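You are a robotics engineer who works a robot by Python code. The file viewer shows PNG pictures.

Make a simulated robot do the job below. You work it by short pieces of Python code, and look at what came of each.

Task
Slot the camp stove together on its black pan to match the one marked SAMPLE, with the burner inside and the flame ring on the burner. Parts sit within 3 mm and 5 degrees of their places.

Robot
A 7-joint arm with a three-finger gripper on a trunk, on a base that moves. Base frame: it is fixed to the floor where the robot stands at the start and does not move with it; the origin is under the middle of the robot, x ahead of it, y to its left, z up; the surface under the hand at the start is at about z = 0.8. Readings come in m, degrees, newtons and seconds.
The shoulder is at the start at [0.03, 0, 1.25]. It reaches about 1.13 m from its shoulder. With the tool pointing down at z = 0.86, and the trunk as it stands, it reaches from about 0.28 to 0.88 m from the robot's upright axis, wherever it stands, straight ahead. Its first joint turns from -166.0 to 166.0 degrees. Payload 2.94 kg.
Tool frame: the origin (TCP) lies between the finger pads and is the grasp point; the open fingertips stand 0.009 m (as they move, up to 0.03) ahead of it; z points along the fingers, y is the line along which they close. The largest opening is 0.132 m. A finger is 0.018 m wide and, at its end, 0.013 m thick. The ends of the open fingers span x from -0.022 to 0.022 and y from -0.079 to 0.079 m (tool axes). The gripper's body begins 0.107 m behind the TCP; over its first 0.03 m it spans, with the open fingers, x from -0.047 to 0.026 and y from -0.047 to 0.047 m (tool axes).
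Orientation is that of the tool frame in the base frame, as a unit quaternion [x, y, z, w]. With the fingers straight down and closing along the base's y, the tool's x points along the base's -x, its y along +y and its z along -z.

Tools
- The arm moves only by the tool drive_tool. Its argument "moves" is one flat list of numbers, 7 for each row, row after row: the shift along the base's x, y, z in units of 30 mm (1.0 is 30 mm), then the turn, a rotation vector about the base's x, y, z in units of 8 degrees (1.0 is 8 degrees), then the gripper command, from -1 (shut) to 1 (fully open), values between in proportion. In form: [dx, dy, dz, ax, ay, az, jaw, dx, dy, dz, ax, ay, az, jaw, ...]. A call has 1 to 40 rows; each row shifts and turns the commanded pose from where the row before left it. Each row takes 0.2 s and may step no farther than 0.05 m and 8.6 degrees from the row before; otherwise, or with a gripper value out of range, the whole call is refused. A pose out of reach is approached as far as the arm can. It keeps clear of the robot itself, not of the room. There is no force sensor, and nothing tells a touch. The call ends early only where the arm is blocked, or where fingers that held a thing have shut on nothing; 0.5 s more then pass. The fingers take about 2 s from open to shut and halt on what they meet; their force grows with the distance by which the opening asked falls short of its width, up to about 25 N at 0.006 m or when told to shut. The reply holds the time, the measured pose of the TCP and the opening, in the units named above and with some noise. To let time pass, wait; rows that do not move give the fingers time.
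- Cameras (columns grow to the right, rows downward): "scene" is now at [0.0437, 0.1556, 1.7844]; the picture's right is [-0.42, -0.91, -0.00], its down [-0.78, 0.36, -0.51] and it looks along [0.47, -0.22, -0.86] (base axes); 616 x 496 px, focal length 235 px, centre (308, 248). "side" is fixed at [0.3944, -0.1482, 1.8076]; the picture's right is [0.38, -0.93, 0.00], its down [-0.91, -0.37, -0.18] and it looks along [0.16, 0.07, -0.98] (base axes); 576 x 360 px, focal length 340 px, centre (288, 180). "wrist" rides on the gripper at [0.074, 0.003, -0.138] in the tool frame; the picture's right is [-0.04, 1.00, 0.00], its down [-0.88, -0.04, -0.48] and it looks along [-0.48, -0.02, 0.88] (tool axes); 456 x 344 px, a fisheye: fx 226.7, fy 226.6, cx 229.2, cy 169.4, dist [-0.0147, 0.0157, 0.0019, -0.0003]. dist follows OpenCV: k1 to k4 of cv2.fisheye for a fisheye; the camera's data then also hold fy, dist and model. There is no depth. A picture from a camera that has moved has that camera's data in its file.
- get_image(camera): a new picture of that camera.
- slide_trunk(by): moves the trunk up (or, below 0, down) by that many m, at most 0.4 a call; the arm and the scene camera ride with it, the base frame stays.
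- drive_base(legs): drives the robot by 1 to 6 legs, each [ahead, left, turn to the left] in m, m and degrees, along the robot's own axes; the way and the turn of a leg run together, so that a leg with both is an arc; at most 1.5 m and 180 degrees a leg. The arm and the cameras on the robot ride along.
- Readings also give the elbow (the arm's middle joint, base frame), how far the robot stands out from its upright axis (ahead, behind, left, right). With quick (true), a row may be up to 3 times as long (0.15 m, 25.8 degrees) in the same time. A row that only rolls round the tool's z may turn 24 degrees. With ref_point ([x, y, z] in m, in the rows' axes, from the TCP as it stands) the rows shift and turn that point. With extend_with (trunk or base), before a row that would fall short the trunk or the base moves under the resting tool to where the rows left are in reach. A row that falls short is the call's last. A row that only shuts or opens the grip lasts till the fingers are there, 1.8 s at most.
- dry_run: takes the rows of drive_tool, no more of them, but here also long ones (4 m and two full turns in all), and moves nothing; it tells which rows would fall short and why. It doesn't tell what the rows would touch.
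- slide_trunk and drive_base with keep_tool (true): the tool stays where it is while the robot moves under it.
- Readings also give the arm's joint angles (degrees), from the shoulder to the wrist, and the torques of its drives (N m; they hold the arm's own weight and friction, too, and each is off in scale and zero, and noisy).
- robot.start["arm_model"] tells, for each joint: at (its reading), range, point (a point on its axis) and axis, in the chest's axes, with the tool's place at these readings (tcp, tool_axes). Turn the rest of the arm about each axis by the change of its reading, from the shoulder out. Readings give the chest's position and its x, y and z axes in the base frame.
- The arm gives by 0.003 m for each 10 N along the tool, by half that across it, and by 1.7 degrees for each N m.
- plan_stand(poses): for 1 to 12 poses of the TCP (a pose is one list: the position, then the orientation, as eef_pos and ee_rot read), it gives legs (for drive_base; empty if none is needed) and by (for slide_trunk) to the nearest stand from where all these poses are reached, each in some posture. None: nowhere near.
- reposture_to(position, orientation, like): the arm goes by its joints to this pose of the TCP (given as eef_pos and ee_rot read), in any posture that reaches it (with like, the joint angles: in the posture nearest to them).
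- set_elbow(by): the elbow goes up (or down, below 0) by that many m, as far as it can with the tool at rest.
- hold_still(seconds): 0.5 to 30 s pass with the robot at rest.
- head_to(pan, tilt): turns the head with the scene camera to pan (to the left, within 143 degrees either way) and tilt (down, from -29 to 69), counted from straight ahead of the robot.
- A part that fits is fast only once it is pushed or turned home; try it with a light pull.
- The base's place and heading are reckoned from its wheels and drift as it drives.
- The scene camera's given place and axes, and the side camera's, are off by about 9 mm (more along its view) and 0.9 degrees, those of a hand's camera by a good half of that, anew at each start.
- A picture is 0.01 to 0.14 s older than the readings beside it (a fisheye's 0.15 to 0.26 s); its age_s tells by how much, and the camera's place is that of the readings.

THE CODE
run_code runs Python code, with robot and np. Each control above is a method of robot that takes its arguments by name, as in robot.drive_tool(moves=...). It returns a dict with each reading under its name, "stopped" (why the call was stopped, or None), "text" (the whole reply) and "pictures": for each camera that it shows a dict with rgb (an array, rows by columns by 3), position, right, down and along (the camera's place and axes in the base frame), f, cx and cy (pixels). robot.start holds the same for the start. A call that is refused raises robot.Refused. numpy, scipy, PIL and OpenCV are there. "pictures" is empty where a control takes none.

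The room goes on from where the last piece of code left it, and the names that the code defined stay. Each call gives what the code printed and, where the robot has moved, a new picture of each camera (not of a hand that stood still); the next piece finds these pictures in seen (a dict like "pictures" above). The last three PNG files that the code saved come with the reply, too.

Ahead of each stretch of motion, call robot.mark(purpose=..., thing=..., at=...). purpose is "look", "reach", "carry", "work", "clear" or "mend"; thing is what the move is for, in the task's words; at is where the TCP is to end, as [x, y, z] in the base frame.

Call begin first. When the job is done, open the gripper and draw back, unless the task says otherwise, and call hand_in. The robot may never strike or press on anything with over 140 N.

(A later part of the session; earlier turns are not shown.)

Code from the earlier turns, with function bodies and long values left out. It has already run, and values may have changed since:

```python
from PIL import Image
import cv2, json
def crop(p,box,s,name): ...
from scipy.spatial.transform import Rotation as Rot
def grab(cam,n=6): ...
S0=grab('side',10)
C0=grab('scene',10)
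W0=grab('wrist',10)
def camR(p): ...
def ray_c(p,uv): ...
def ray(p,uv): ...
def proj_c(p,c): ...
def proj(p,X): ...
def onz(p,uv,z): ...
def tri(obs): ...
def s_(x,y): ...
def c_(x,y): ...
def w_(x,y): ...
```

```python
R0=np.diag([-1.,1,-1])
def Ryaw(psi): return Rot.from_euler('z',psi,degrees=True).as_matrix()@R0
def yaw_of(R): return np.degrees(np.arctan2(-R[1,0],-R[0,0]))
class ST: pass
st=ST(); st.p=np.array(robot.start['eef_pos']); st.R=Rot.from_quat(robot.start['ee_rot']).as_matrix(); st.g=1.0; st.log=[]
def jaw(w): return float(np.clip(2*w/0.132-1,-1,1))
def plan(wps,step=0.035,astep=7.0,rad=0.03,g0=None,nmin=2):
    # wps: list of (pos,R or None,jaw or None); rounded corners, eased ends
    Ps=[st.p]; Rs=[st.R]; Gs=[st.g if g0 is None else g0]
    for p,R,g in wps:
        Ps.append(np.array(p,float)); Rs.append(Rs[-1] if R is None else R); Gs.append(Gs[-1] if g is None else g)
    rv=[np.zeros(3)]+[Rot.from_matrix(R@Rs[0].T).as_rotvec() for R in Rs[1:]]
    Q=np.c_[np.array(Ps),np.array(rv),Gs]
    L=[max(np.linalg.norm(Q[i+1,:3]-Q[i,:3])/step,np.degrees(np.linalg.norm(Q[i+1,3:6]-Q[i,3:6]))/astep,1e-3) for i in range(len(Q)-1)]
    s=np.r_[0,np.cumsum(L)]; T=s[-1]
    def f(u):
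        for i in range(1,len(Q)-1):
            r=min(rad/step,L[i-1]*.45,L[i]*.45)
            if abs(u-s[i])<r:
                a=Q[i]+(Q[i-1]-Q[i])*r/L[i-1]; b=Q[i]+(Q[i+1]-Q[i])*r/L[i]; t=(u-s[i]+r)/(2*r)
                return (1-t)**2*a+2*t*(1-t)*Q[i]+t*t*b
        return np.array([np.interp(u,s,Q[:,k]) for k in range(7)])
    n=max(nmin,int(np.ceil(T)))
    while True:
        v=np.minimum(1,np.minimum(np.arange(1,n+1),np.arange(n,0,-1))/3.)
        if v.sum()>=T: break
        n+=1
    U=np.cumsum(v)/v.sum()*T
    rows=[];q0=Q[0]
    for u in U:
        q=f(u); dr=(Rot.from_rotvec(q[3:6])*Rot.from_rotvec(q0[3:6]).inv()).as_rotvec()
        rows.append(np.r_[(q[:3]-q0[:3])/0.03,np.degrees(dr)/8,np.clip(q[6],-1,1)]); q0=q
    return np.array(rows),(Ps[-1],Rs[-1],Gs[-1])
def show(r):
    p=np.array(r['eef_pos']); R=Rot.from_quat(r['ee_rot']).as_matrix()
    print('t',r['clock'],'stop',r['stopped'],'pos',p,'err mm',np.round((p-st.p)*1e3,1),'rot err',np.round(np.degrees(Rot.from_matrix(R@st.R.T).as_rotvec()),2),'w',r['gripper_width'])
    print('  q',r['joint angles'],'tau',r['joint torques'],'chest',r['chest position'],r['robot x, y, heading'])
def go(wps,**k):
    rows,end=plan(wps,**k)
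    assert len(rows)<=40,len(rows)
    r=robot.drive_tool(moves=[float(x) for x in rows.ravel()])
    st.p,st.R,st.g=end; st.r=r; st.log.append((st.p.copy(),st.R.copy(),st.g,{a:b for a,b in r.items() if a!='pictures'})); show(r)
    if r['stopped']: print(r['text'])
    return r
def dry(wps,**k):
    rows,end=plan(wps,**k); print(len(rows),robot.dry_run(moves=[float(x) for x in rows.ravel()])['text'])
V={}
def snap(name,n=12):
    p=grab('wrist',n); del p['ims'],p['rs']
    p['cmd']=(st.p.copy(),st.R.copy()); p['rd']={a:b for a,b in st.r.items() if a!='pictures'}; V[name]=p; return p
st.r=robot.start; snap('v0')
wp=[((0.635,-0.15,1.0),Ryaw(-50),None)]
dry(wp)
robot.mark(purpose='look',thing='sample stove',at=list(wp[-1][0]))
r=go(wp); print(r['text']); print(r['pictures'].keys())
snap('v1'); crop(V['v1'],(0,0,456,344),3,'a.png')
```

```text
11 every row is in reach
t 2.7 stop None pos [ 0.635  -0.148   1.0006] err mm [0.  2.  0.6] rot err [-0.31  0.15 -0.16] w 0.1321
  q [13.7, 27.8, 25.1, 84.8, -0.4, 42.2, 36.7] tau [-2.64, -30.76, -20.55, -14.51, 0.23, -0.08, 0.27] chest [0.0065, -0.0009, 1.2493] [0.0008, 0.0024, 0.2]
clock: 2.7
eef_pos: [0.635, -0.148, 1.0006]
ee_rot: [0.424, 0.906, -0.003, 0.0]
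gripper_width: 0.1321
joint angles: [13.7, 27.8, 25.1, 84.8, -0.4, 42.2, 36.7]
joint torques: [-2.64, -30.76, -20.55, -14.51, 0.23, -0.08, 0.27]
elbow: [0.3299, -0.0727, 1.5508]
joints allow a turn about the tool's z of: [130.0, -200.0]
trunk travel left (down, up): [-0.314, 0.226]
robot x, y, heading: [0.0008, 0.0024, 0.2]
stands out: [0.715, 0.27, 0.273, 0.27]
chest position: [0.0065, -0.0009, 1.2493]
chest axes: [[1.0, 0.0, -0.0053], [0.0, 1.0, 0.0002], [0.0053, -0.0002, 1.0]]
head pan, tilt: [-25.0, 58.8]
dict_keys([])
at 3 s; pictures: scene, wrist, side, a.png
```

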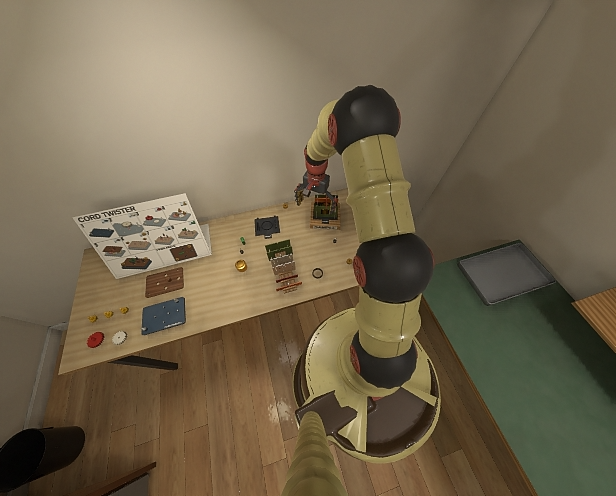

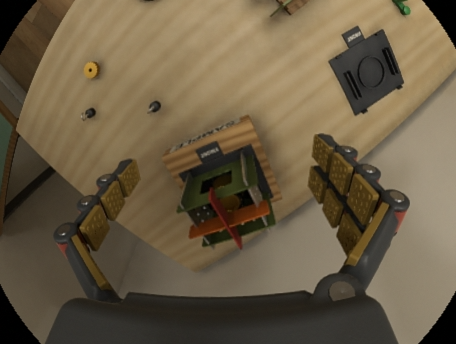

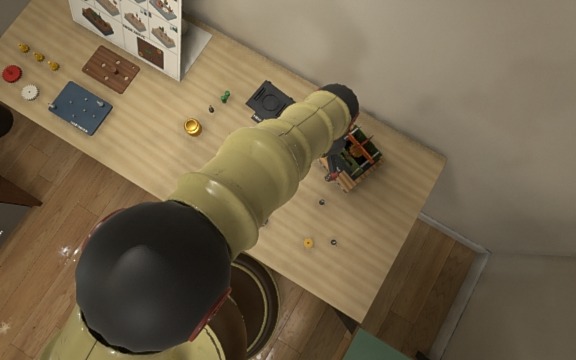

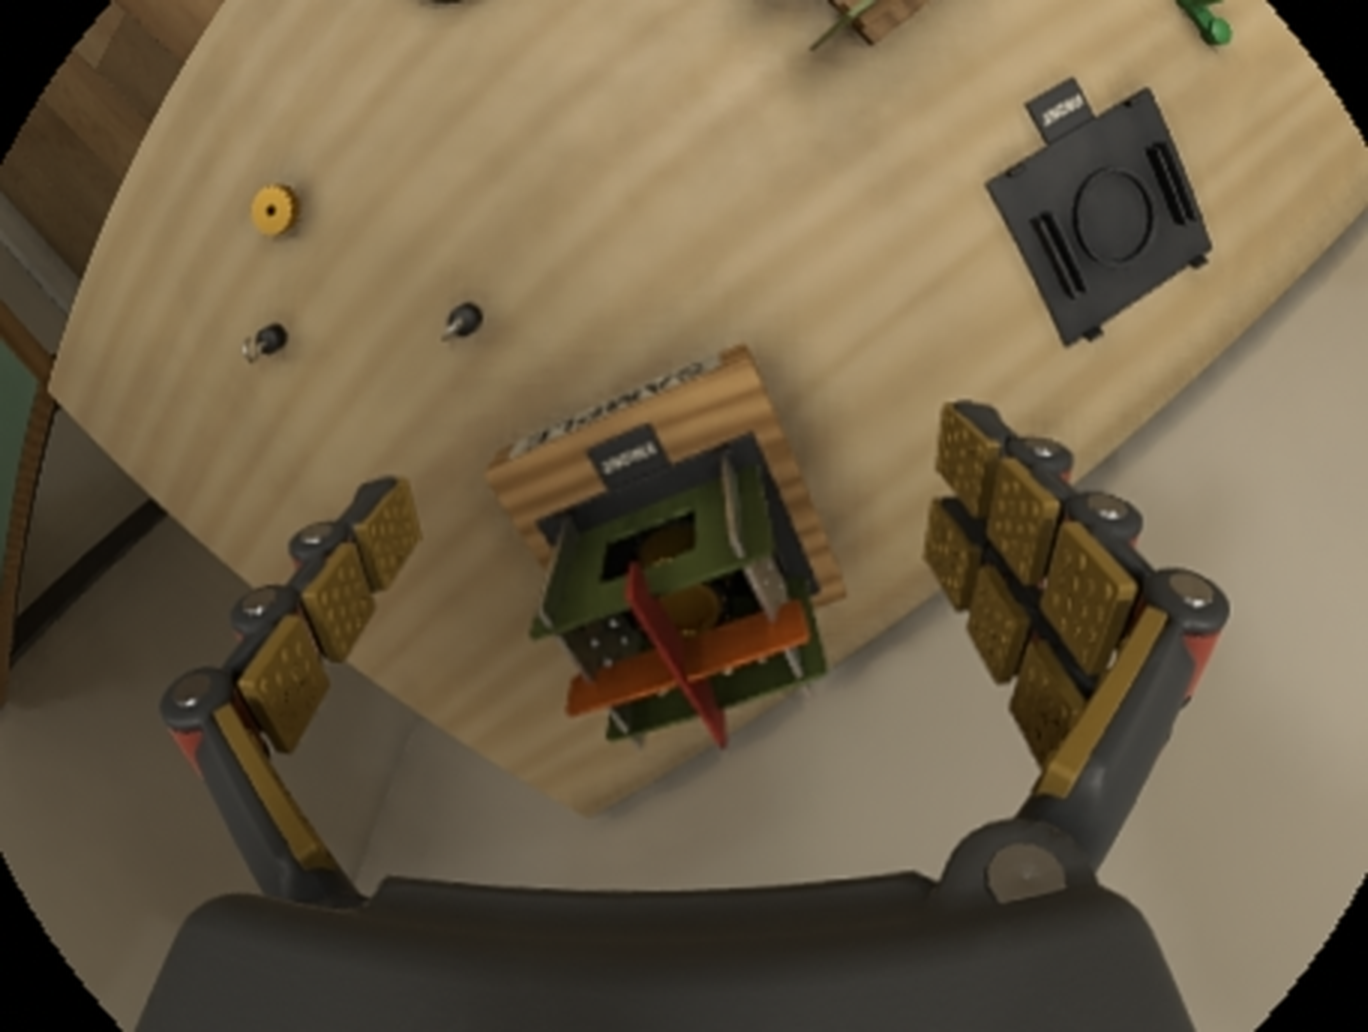

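```python
def zoom(p,box,s,name,gam=1.0,gain=1.0,pts=None,lines=None,grid=True,interp=cv2.INTER_CUBIC):
    x0,y0,x1,y1=[int(v) for v in box]; a=p.get('avg',p['rgb'].astype(np.float32))
    H,W=a.shape[:2]; x0=max(x0,0);y0=max(y0,0);x1=min(x1,W);y1=min(y1,H)
    im=cv2.resize(a[y0:y1,x0:x1],None,fx=s,fy=s,interpolation=interp)
    im=(np.clip(im*gain/255,0,1)**gam*255).astype(np.uint8).copy()
    T=lambda uv:(np.atleast_2d(uv)-[x0,y0]+.5)*s-.5
    if lines is not None:
        for l in lines:
            col=(0,255,255)
            if isinstance(l,tuple): l,col=l
            cv2.polylines(im,[np.round(T(l)*8).astype(np.int32)],False,col,1,cv2.LINE_AA,3)
    if pts is not None:
        for q in T(pts): cv2.circle(im,(int(round(q[0]*8)),int(round(q[1]*8))),20,(255,0,255),-1,cv2.LINE_AA,3)
    if name: Image.fromarray(im).save(name); print(name,'origin',x0,y0,'scale',s)
    return im
def Z(x0,y0,s): return lambda x,y:(x0+(x+.5)/s-.5,y0+(y+.5)/s-.5)
zoom(V['v1'],(155,105,295,260),8,'a.png',gam=.7)
zoom(V['v1'],(320,20,415,120),11,'b.png',gam=.7)
for k in V:
    p=V[k]; R=Rot.from_quat(p['rd']['ee_rot']).as_matrix(); print(k,R.T@(p['position']-p['rd']['eef_pos']),np.degrees(Rot.from_matrix(R.T@camR(p)).as_rotvec()))
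for p in (V['v1'],seen['wrist'],robot.get_image(camera='wrist')['pictures']['wrist']): print(p['position'],p['right'],p['along'],p['age_s'])
```

```text
a.png origin 155 105 scale 8
b.png origin 320 20 scale 11
v0 [ 0.0732  0.0031 -0.1395] [-21.8092 -23.0208  90.3344]
v1 [ 0.0726  0.0037 -0.1384] [-21.9088 -23.0133  90.2756]
[ 0.5917 -0.0891  1.1388] [ 0.7939  0.608  -0.0072] [ 0.2866 -0.3846 -0.8775] 0.238
[ 0.5917 -0.0891  1.1388] [ 0.7939  0.608  -0.0072] [ 0.2866 -0.3846 -0.8775] 0.238
[ 0.5917 -0.0891  1.1388] [ 0.7939  0.608  -0.0072] [ 0.2866 -0.3846 -0.8775] 0.238
at 3 s; pictures: a.png, b.png
```

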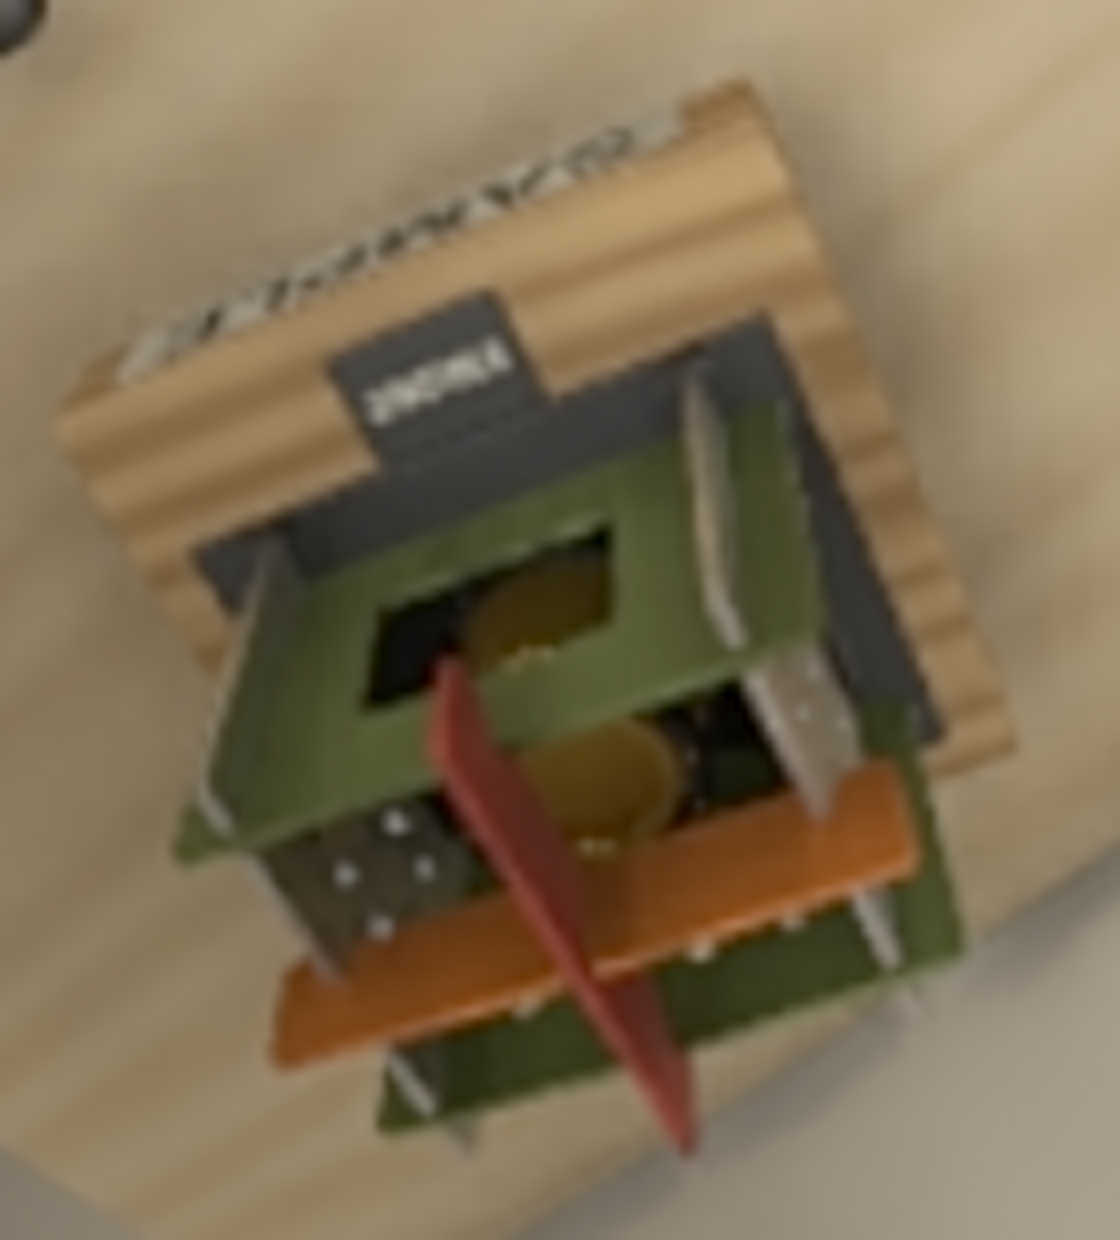

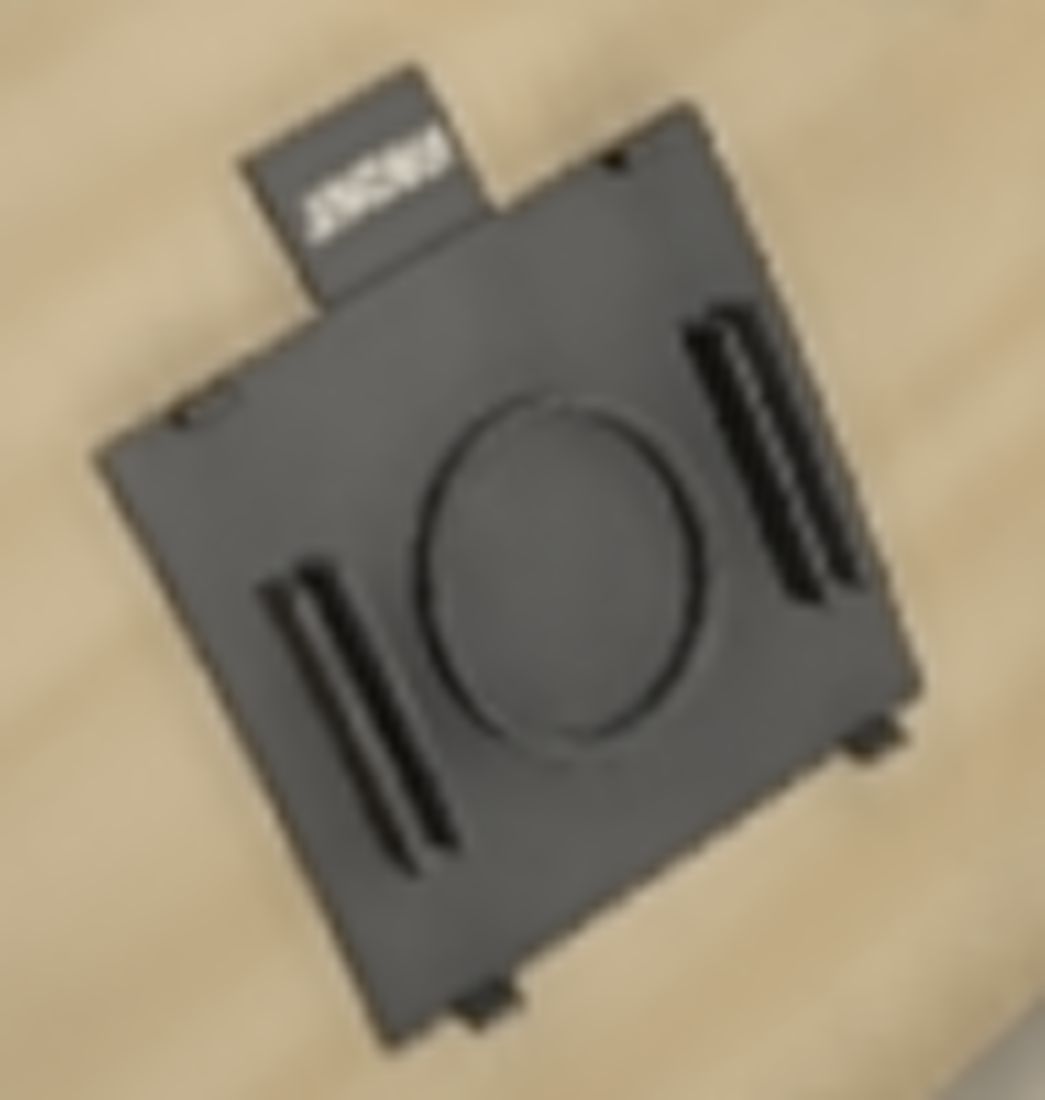

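```python
print('poster foot',onz(S0,[(180,81),(211,35)],0.8),onz(C0,[(211,254),(208,225)],0.8),'top',tri([(C0,(187,194)),(W0,(441,212))]))
robot.mark(purpose='reach',thing='burner',at=[0.605,0.24,0.84])
r=go([((0.62,0.04,0.985),Ryaw(-30),jaw(0.11))])
snap('v2'); zoom(V['v2'],(0,0,456,344),3,'a.png')
```

```text
poster foot [[0.7283 0.3579 0.8   ]
 [0.9119 0.3331 0.8   ]] [[0.7451 0.3431 0.8   ]
 [0.9235 0.3176 0.8   ]] top (array([0.8051, 0.3132, 0.934 ]), [array([17. , 32.1]), array([ 8. , 46.2])])
t 5.4 stop None pos [0.6167 0.0401 0.9874] err mm [-3.3  0.1  2.4] rot err [-0.58  0.04  0.09] w 0.1111
  q [-4.1, 24.5, 27.8, 89.4, -0.7, 38.2, 34.6] tau [-1.87, -28.01, -19.55, -13.6, 0.33, 0.03, 0.22] chest [0.0059, 0.0023, 1.2486] [0.0008, 0.0024, 0.2]
a.png origin 0 0 scale 3
at 5 s; pictures: scene, wrist, side, a.png
```

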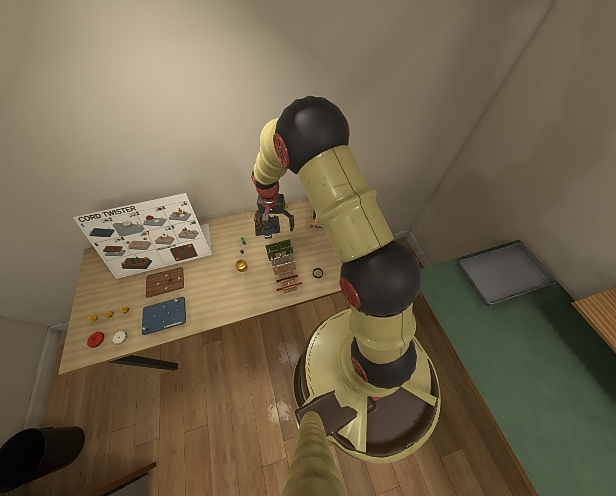

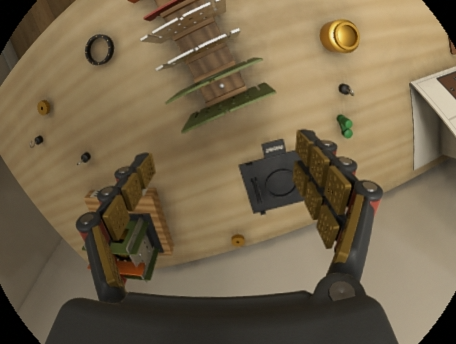

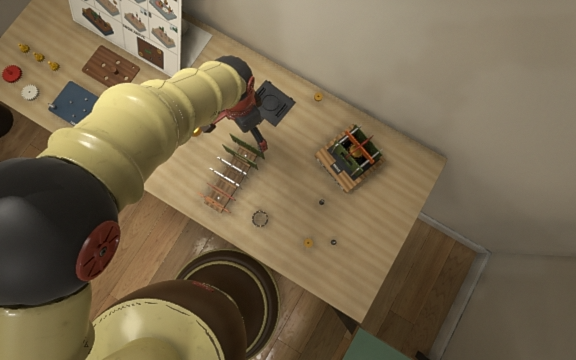

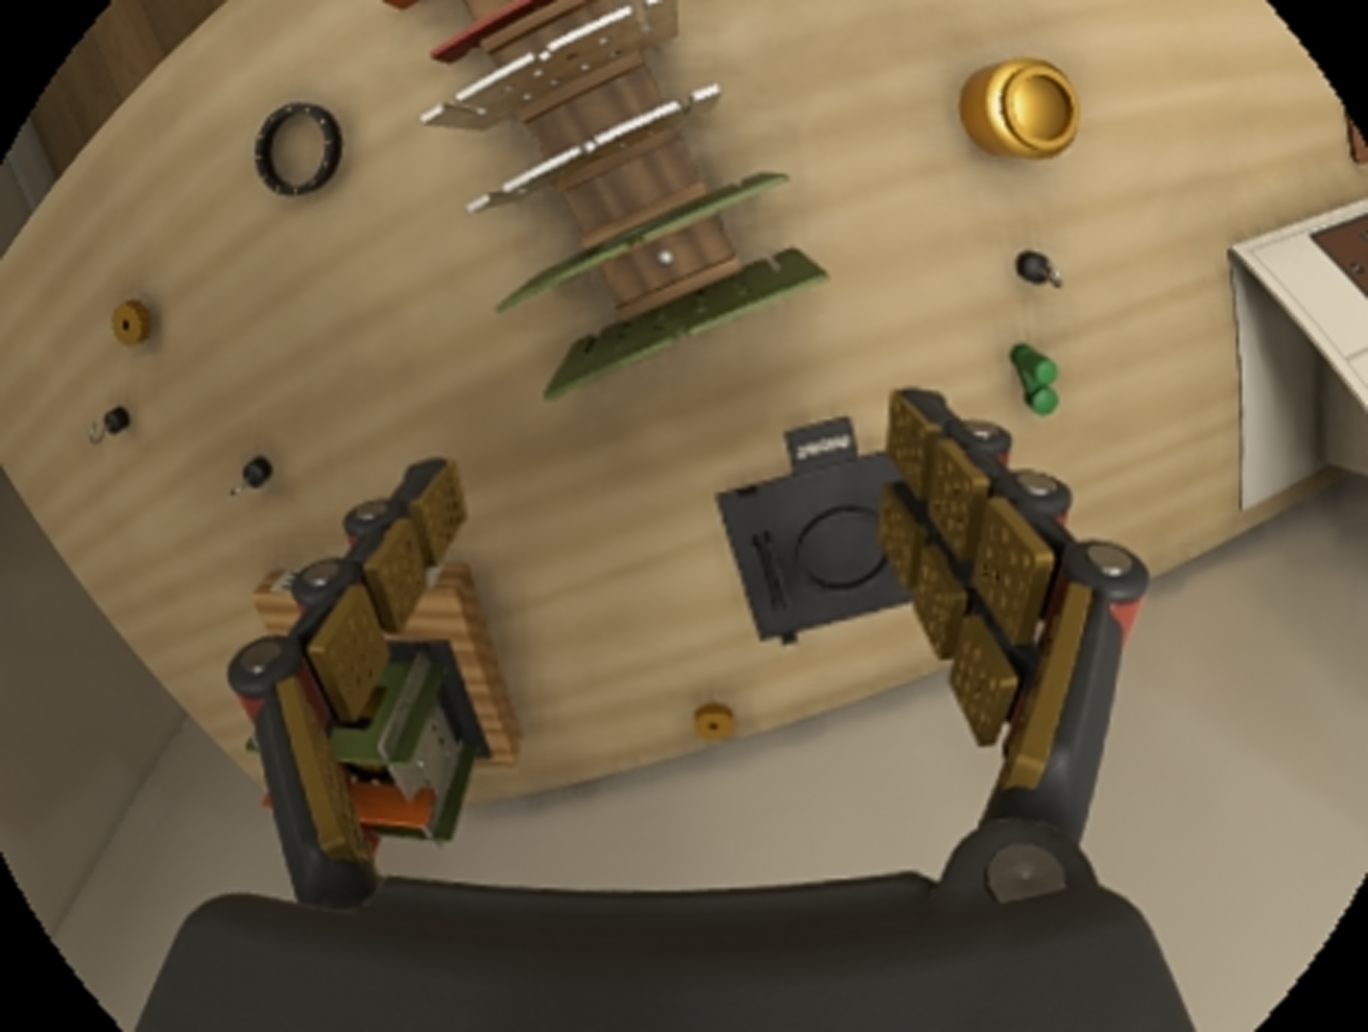

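```python
zoom(V['v2'],(130,0,290,140),8,'a.png',gam=.8)
zoom(V['v2'],(220,130,310,255),9,'b.png',gam=.7)
zoom(V['v2'],(310,10,370,145),9,'c.png',gam=.8)
for k in V:
    p=V[k]; R=Rot.from_quat(p['rd']['ee_rot']).as_matrix(); print(k,R.T@(p['position']-p['rd']['eef_pos']),np.degrees(Rot.from_matrix(R.T@camR(p)).as_rotvec()))
```

```text
a.png origin 130 0 scale 8
b.png origin 220 130 scale 9
c.png origin 310 10 scale 9
v0 [ 0.0732  0.0031 -0.1395] [-21.8092 -23.0208  90.3344]
v1 [ 0.0726  0.0037 -0.1384] [-21.9088 -23.0133  90.2756]
v2 [ 0.073   0.0053 -0.1394] [-21.8977 -22.7933  90.4009]
at 5 s; pictures: a.png, b.png, c.png
```

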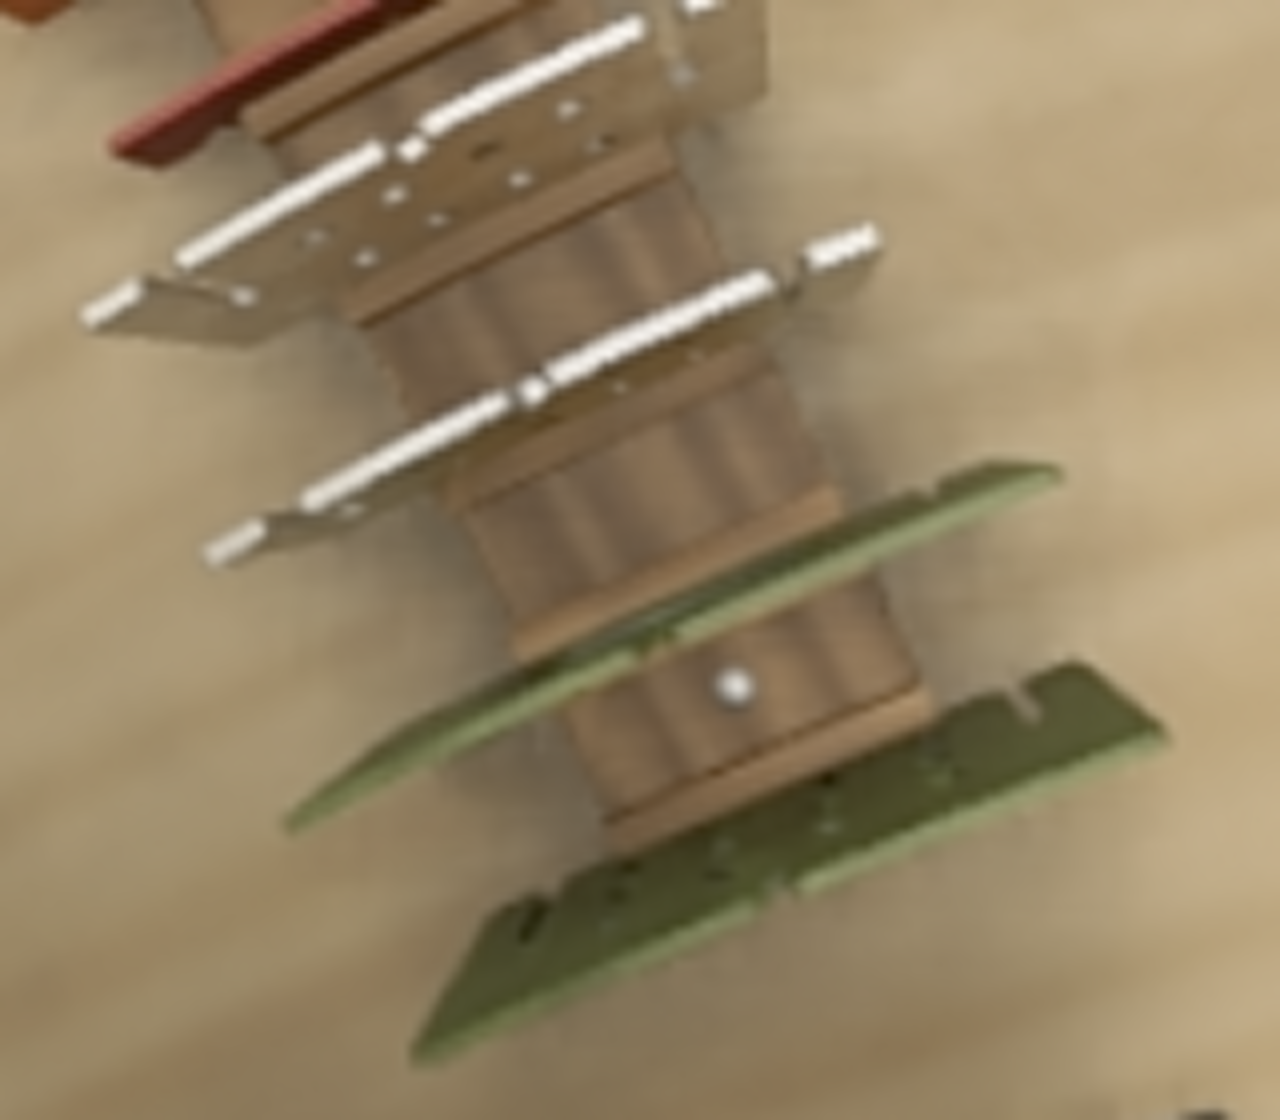

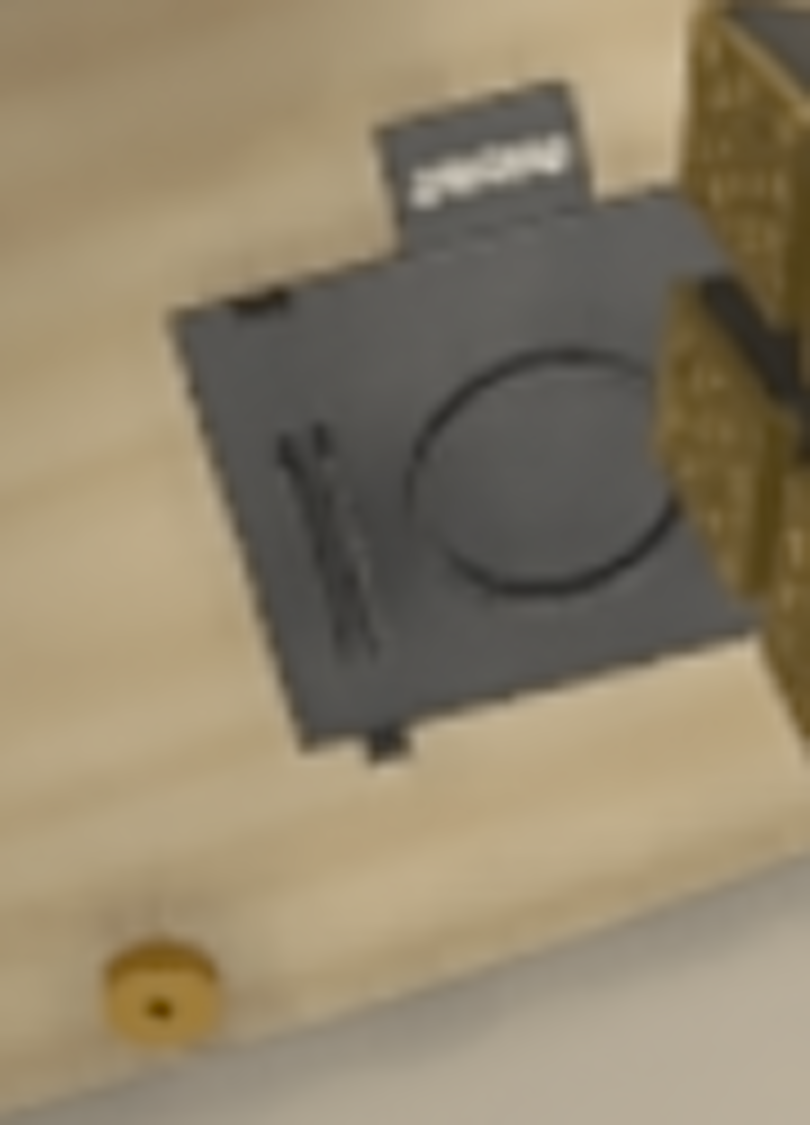

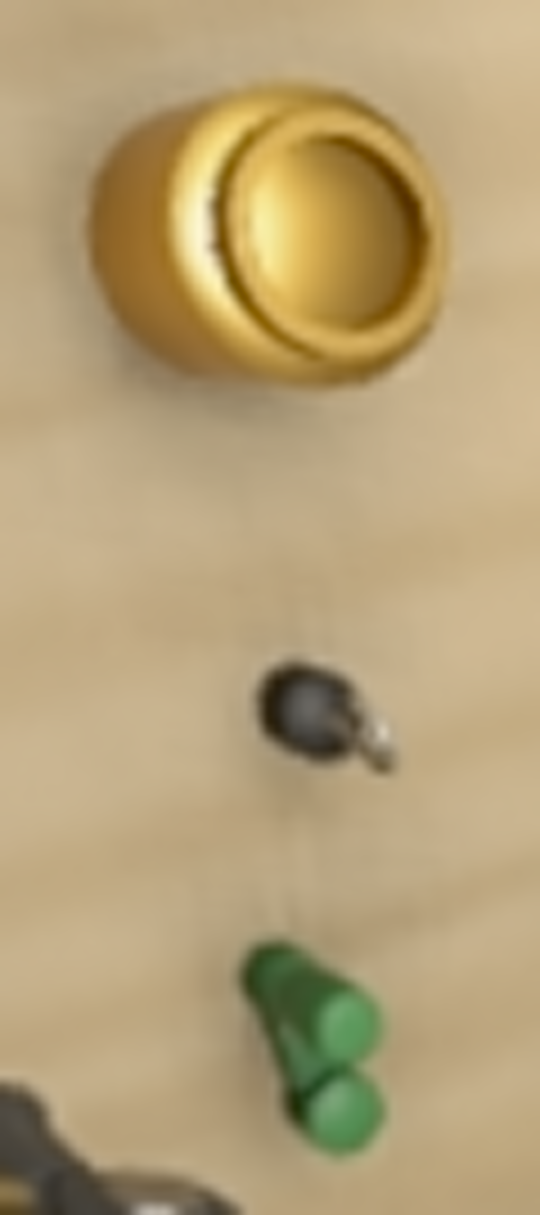

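```python
from scipy.optimize import least_squares
O={}
def add(view,z,**kw):
    for k,v in kw.items(): O.setdefault(k,{})[view]=np.array(z(*v))
add('v0',Z(220,80,5),gear1=(391,130),screwN=(988,208),hookA=(378,450),hookB=(187,211),gp1=(943,722),gp2=(980,708))
add('v0',Z(225,185,10),gear2=(1015,785),sFR=(390,320),stabR=(633,292),stabL=(765,350),sBR=(152,632),cross=(574,908),sorR=(328,856),sorL=(792,946),sredB=(443,1024),sredF=(724,768),sgFL=(885,792),sgBL=(678,984),sgBR=(226,886),sFL=(845,482))
add('v0',Z(370,95,9),s1L=(663,616),s1R=(440,574),s2L=(603,760),s2R=(375,730),g1L=(556,886),g1R=(283,880),burn=(673,840))
add('v1',Z(155,105,8),sFR=(190,552),sFL=(768,312),stabR=(325,360),stabL=(492,288),cross=(585,985),sorR=(274,1062),sorL=(916,864),sredB=(689,1155),sredF=(437,745),sgBL=(962,955),sgBR=(378,1130),sgFR=(175,860),sgFL=(822,636))
add('v1',Z(320,20,11),pFR=(92,453),pFL=(692,100),pBL=(925,688),pBR=(388,1056),tabR=(237,160),tabL=(413,62))
add('v1',Z(0,0,3),gear1=(271,210),hookA=(465,319),hookB=(271,338),gp1=(1217,31))
add('v2',Z(0,0,3),gear1=(126,325),hookA=(257,472),hookB=(117,420))
add('v2',Z(130,0,8),screwF=(735,686),s1R=(84,321),s2L=(878,234),s2R=(206,559),g1L=(1063,471),g1R=(285,829),g2L=(1166,736),g2R=(411,1061))
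add('v2',Z(220,130,9),pFR=(167,314),pBR=(302,753),tabR=(374,128),tabL=(567,80),gear2=(158,1008))
add('v2',Z(310,10,9),burn=(337,233),gp2=(348,1025),gp1=(342,1112))
add('side',Z(170,60,5),gear1=(691,914),gear2=(741,183),hookA=(759,711),hookB=(818,911),burn=(106,325),gp1=(286,166),gp2=(267,190))
add('side',Z(235,70,15),pBL=(466,146),pBR=(917,484),pFR=(606,857),pFL=(151,503),tabL=(238,713),tabR=(366,822))
add('side',Z(190,125,11),screwF=(611,336),screwN=(313,802),s1L=(212,474),s1R=(542,668),s2L=(296,352),s2R=(621,538),g1L=(354,212),g1R=(750,492),g2L=(433,90),g2R=(824,378))
FX={'side':S0}
def corr(p,d):
    q=dict(p); R=camR(p); q['position']=p['position']+R@d[:3]; R=R@Rot.from_rotvec(d[3:6]).as_matrix()
    q['right'],q['down'],q['along']=R.T; return q
def BA(sp=0.0005,sr=0.08,spx=0.4,verbose=True):
    names=[k for k in O if len(O[k])>=2]; views=sorted({v for k in names for v in O[k]})
    base=lambda v: V[v] if v in V else FX[v]
    X0=np.array([tri([(base(v),uv) for v,uv in O[k].items()])[0] for k in names])
    idx={v:[i for i,k in enumerate(names) if v in O[k]] for v in views}; uv={v:np.array([O[names[i]][v] for i in idx[v]]) for v in views}
    nv=len(views)
    def cams(x):
        return {v:corr(base(v),(x[:6] if v in V else 0)+x[6+6*i:12+6*i]) for i,v in enumerate(views)}
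    def f(x):
        X=x[6+6*nv:].reshape(-1,3); c=cams(x); r=[x[:3]/0.004,x[3:6]/np.radians(.5)]
        for i,v in enumerate(views):
            d=x[6+6*i:12+6*i]; r+=[d[:3]/(sp if v in V else .012),d[3:]/np.radians(sr if v in V else 1)]
        for v in views: r.append(((proj(c[v],X[idx[v]])-uv[v])/spx).ravel())
        return np.concatenate(r)
    s=least_squares(f,np.r_[np.zeros(6+6*nv),X0.ravel()],loss='soft_l1',f_scale=2,x_scale=1e-3)
    X=dict(zip(names,s.x[6+6*nv:].reshape(-1,3))); c=cams(s.x); sd=np.sqrt(np.diag(np.linalg.inv(s.jac.T@s.jac)))
    print('he mm',s.x[:3]*1e3,'+-',sd[:3]*1e3,'deg',np.degrees(s.x[3:6]),'+-',np.degrees(sd[3:6]))
    for i,v in enumerate(views): print(v,np.round(s.x[6+6*i:9+6*i]*1e3,2),np.round(np.degrees(s.x[9+6*i:12+6*i]),2))
    if verbose:
        for j,k in enumerate(names): print(k,X[k],np.round(sd[6+6*nv+3*j:9+6*nv+3*j]*1e3,1),{v:float(np.round(np.linalg.norm(proj(c[v],X[k])[0]-u),1)) for v,u in O[k].items()})
    return s.x[:6],X,c
HE,X,CC=BA()
```

```text
he mm [-0.88    0.8419  1.7446] +- [2.0246 2.7712 3.6043] deg [-0.2774  0.5776  0.0234] +- [0.2001 0.1896 0.1816]
side [ 9.65 -5.97 -9.41] [-0.32  0.6  -0.81]
v0 [ 0.04  0.01 -0.04] [-0.03  0.    0.04]
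v1 [-0.08  0.09 -0.3 ] [ 0.01  0.01 -0.08]
v2 [ 0.03 -0.09  0.37] [0.02 0.   0.04]
gear1 [ 0.4202 -0.2243  0.8147] [1.9 1.8 4.3] {'v0': 0.1, 'v1': 0.2, 'v2': 0.2, 'side': 0.1}
screwN [0.4381 0.0722 0.8078] [2.4 2.8 4.8] {'v0': 0.0, 'side': 0.0}
hookA [ 0.5461 -0.217   0.8079] [1.7 1.7 4.3] {'v0': 0.1, 'v1': 0.1, 'v2': 0.1, 'side': 0.1}
hookB [ 0.4503 -0.2925  0.8069] [1.8 1.7 4.4] {'v0': 0.1, 'v1': 0.2, 'v2': 0.2, 'side': 0.1}
gp1 [0.7511 0.1867 0.8065] [2.6 2.7 4.7] {'v0': 0.1, 'v1': 0.3, 'v2': 0.3, 'side': 0.2}
gp2 [0.7235 0.1857 0.8288] [2.7 2.7 4.9] {'v0': 0.4, 'v2': 0.3, 'side': 0.9}
gear2 [ 0.8482 -0.0829  0.8156] [2.1 1.9 4.5] {'v0': 0.1, 'v2': 0.1, 'side': 0.2}
sFR [ 0.6363 -0.2787  0.8335] [1.5 1.5 4.4] {'v0': 0.0, 'v1': 0.0}
stabR [ 0.635  -0.2284  0.8318] [1.6 1.6 4.4] {'v0': 0.2, 'v1': 0.2}
stabL [ 0.6511 -0.1975  0.8341] [1.6 1.7 4.4] {'v0': 0.2, 'v1': 0.1}
cross [ 0.7128 -0.2497  0.9284] [1.5 1.6 4.3] {'v0': 0.5, 'v1': 0.3}
sorR [ 0.6847 -0.2984  0.9278] [1.4 1.5 4.3] {'v0': 0.8, 'v1': 0.5}
sorL [ 0.7379 -0.1999  0.928 ] [1.6 1.7 4.3] {'v0': 0.4, 'v1': 0.2}
sredB [ 0.7525 -0.2718  0.9284] [1.5 1.6 4.3] {'v0': 0.3, 'v1': 0.2}
sredF [ 0.6681 -0.2261  0.9281] [1.5 1.6 4.2] {'v0': 0.8, 'v1': 0.4}
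sgFL [ 0.7057 -0.1834  0.9144] [1.5 1.7 4.3] {'v0': 0.6, 'v1': 0.3}
sgBL [ 0.7676 -0.2168  0.9151] [1.6 1.7 4.3] {'v0': 0.2, 'v1': 0.1}
sgBR [ 0.7155 -0.3159  0.9129] [1.5 1.5 4.3] {'v0': 0.3, 'v1': 0.2}
sFL [ 0.6938 -0.171   0.8334] [1.6 1.7 4.5] {'v0': 0.4, 'v1': 0.3}
s1L [0.5022 0.1133 0.8851] [2.4 2.8 4.6] {'v0': 0.2, 'side': 0.2}
s1R [0.488  0.0151 0.8881] [2.1 2.1 4.2] {'v0': 0.2, 'v2': 0.1, 'side': 0.2}
s2L [0.5388 0.1046 0.889 ] [2.2 2.3 4.4] {'v0': 0.3, 'v2': 0.1, 'side': 0.6}
s2R [0.5255 0.0099 0.8884] [2.  2.1 4.2] {'v0': 0.2, 'v2': 0.1, 'side': 0.5}
g1L [0.5772 0.1085 0.8874] [2.2 2.3 4.4] {'v0': 0.1, 'v2': 0.0, 'side': 0.2}
g1R [ 0.5619 -0.0041  0.8875] [2.  2.  4.2] {'v0': 0.7, 'v2': 0.4, 'side': 5.4}
burn [0.6029 0.2303 0.8443] [2.5 3.  4.9] {'v0': 0.4, 'v2': 0.1, 'side': 0.3}
pFR [0.7088 0.0033 0.8013] [2.1 2.  4.6] {'v1': 0.2, 'v2': 0.3, 'side': 0.2}
pFL [0.7438 0.1228 0.7994] [3.1 3.4 6.4] {'v1': 0.0, 'side': 0.1}
pBL [0.8418 0.0929 0.8034] [3.8 3.1 6.3] {'v1': 0.0, 'side': 0.0}
pBR [ 0.8097 -0.0252  0.8028] [2.4 2.  4.7] {'v1': 0.2, 'v2': 0.1, 'side': 0.3}
tabR [0.6967 0.0523 0.8008] [2.2 2.1 4.6] {'v1': 0.1, 'v2': 0.1, 'side': 0.2}
tabL [0.7066 0.0858 0.8008] [2.3 2.2 4.7] {'v1': 0.0, 'v2': 0.2, 'side': 0.5}
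screwF [0.587  0.0501 0.8122] [2.1 2.2 6.1] {'v2': 0.1, 'side': 0.2}
g2L [0.6137 0.1022 0.8916] [2.8 2.3 8.3] {'v2': 0.1, 'side': 0.2}
g2R [ 0.6006 -0.0136  0.8752] [2.  2.2 5.3] {'v2': 0.4, 'side': 4.8}
at 5 s; pictures: none, as the robot has not moved
```

```python
del O['g1R']['side'],O['g2R']['side']
# nominal camera in the tool frame
def nomcam():
    Ts=[];Rs=[]
    for k in V:
        p=V[k]; R=Rot.from_quat(p['rd']['ee_rot']).as_matrix(); Ts.append(R.T@(p['position']-p['rd']['eef_pos'])); Rs.append(R.T@camR(p))
    return np.mean(Ts,0),Rot.from_matrix(np.array(Rs)).mean().as_matrix(),np.std(Ts,0)
tc,Rc,_=nomcam(); print(tc,Rc.T)
tc=np.array([0.0737,0.0033,-0.1383])
def toolcam(p,he=None):
    q=dict(p); q['position']=tc.copy(); q['right'],q['down'],q['along']=Rc.T
    return corr(q,HE if he is None else he)
T0=toolcam(V['v1'])
tips=np.array([[x,-0.066,0.009] for x in(-.009,.009)]+[[x,0.066,0.009] for x in(-.022,-.004,.004,.022)]+[[.009,-.079,.009],[.022,.079,.009]])
print(proj(T0,tips))
zoom(V['v1'],(50,145,150,260),10,'a.png',gam=.7,pts=proj(T0,tips))
zoom(V['v1'],(300,125,415,260),9,'b.png',gam=.7,pts=proj(T0,tips))
```

```text
[ 0.0729  0.004  -0.1391] [[-0.0425  0.9991  0.0013]
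 [-0.8787 -0.0368 -0.476 ]
 [-0.4756 -0.0214  0.8794]]
[[144.0873 173.8409]
 [139.2584 152.8871]
 [311.8011 181.8439]
 [314.9805 161.7688]
 [316.3321 152.2283]
 [319.1453 129.4574]
 [124.1909 153.8837]
 [334.9557 129.6621]]
a.png origin 50 145 scale 10
b.png origin 300 125 scale 9
at 5 s; pictures: a.png, b.png
```

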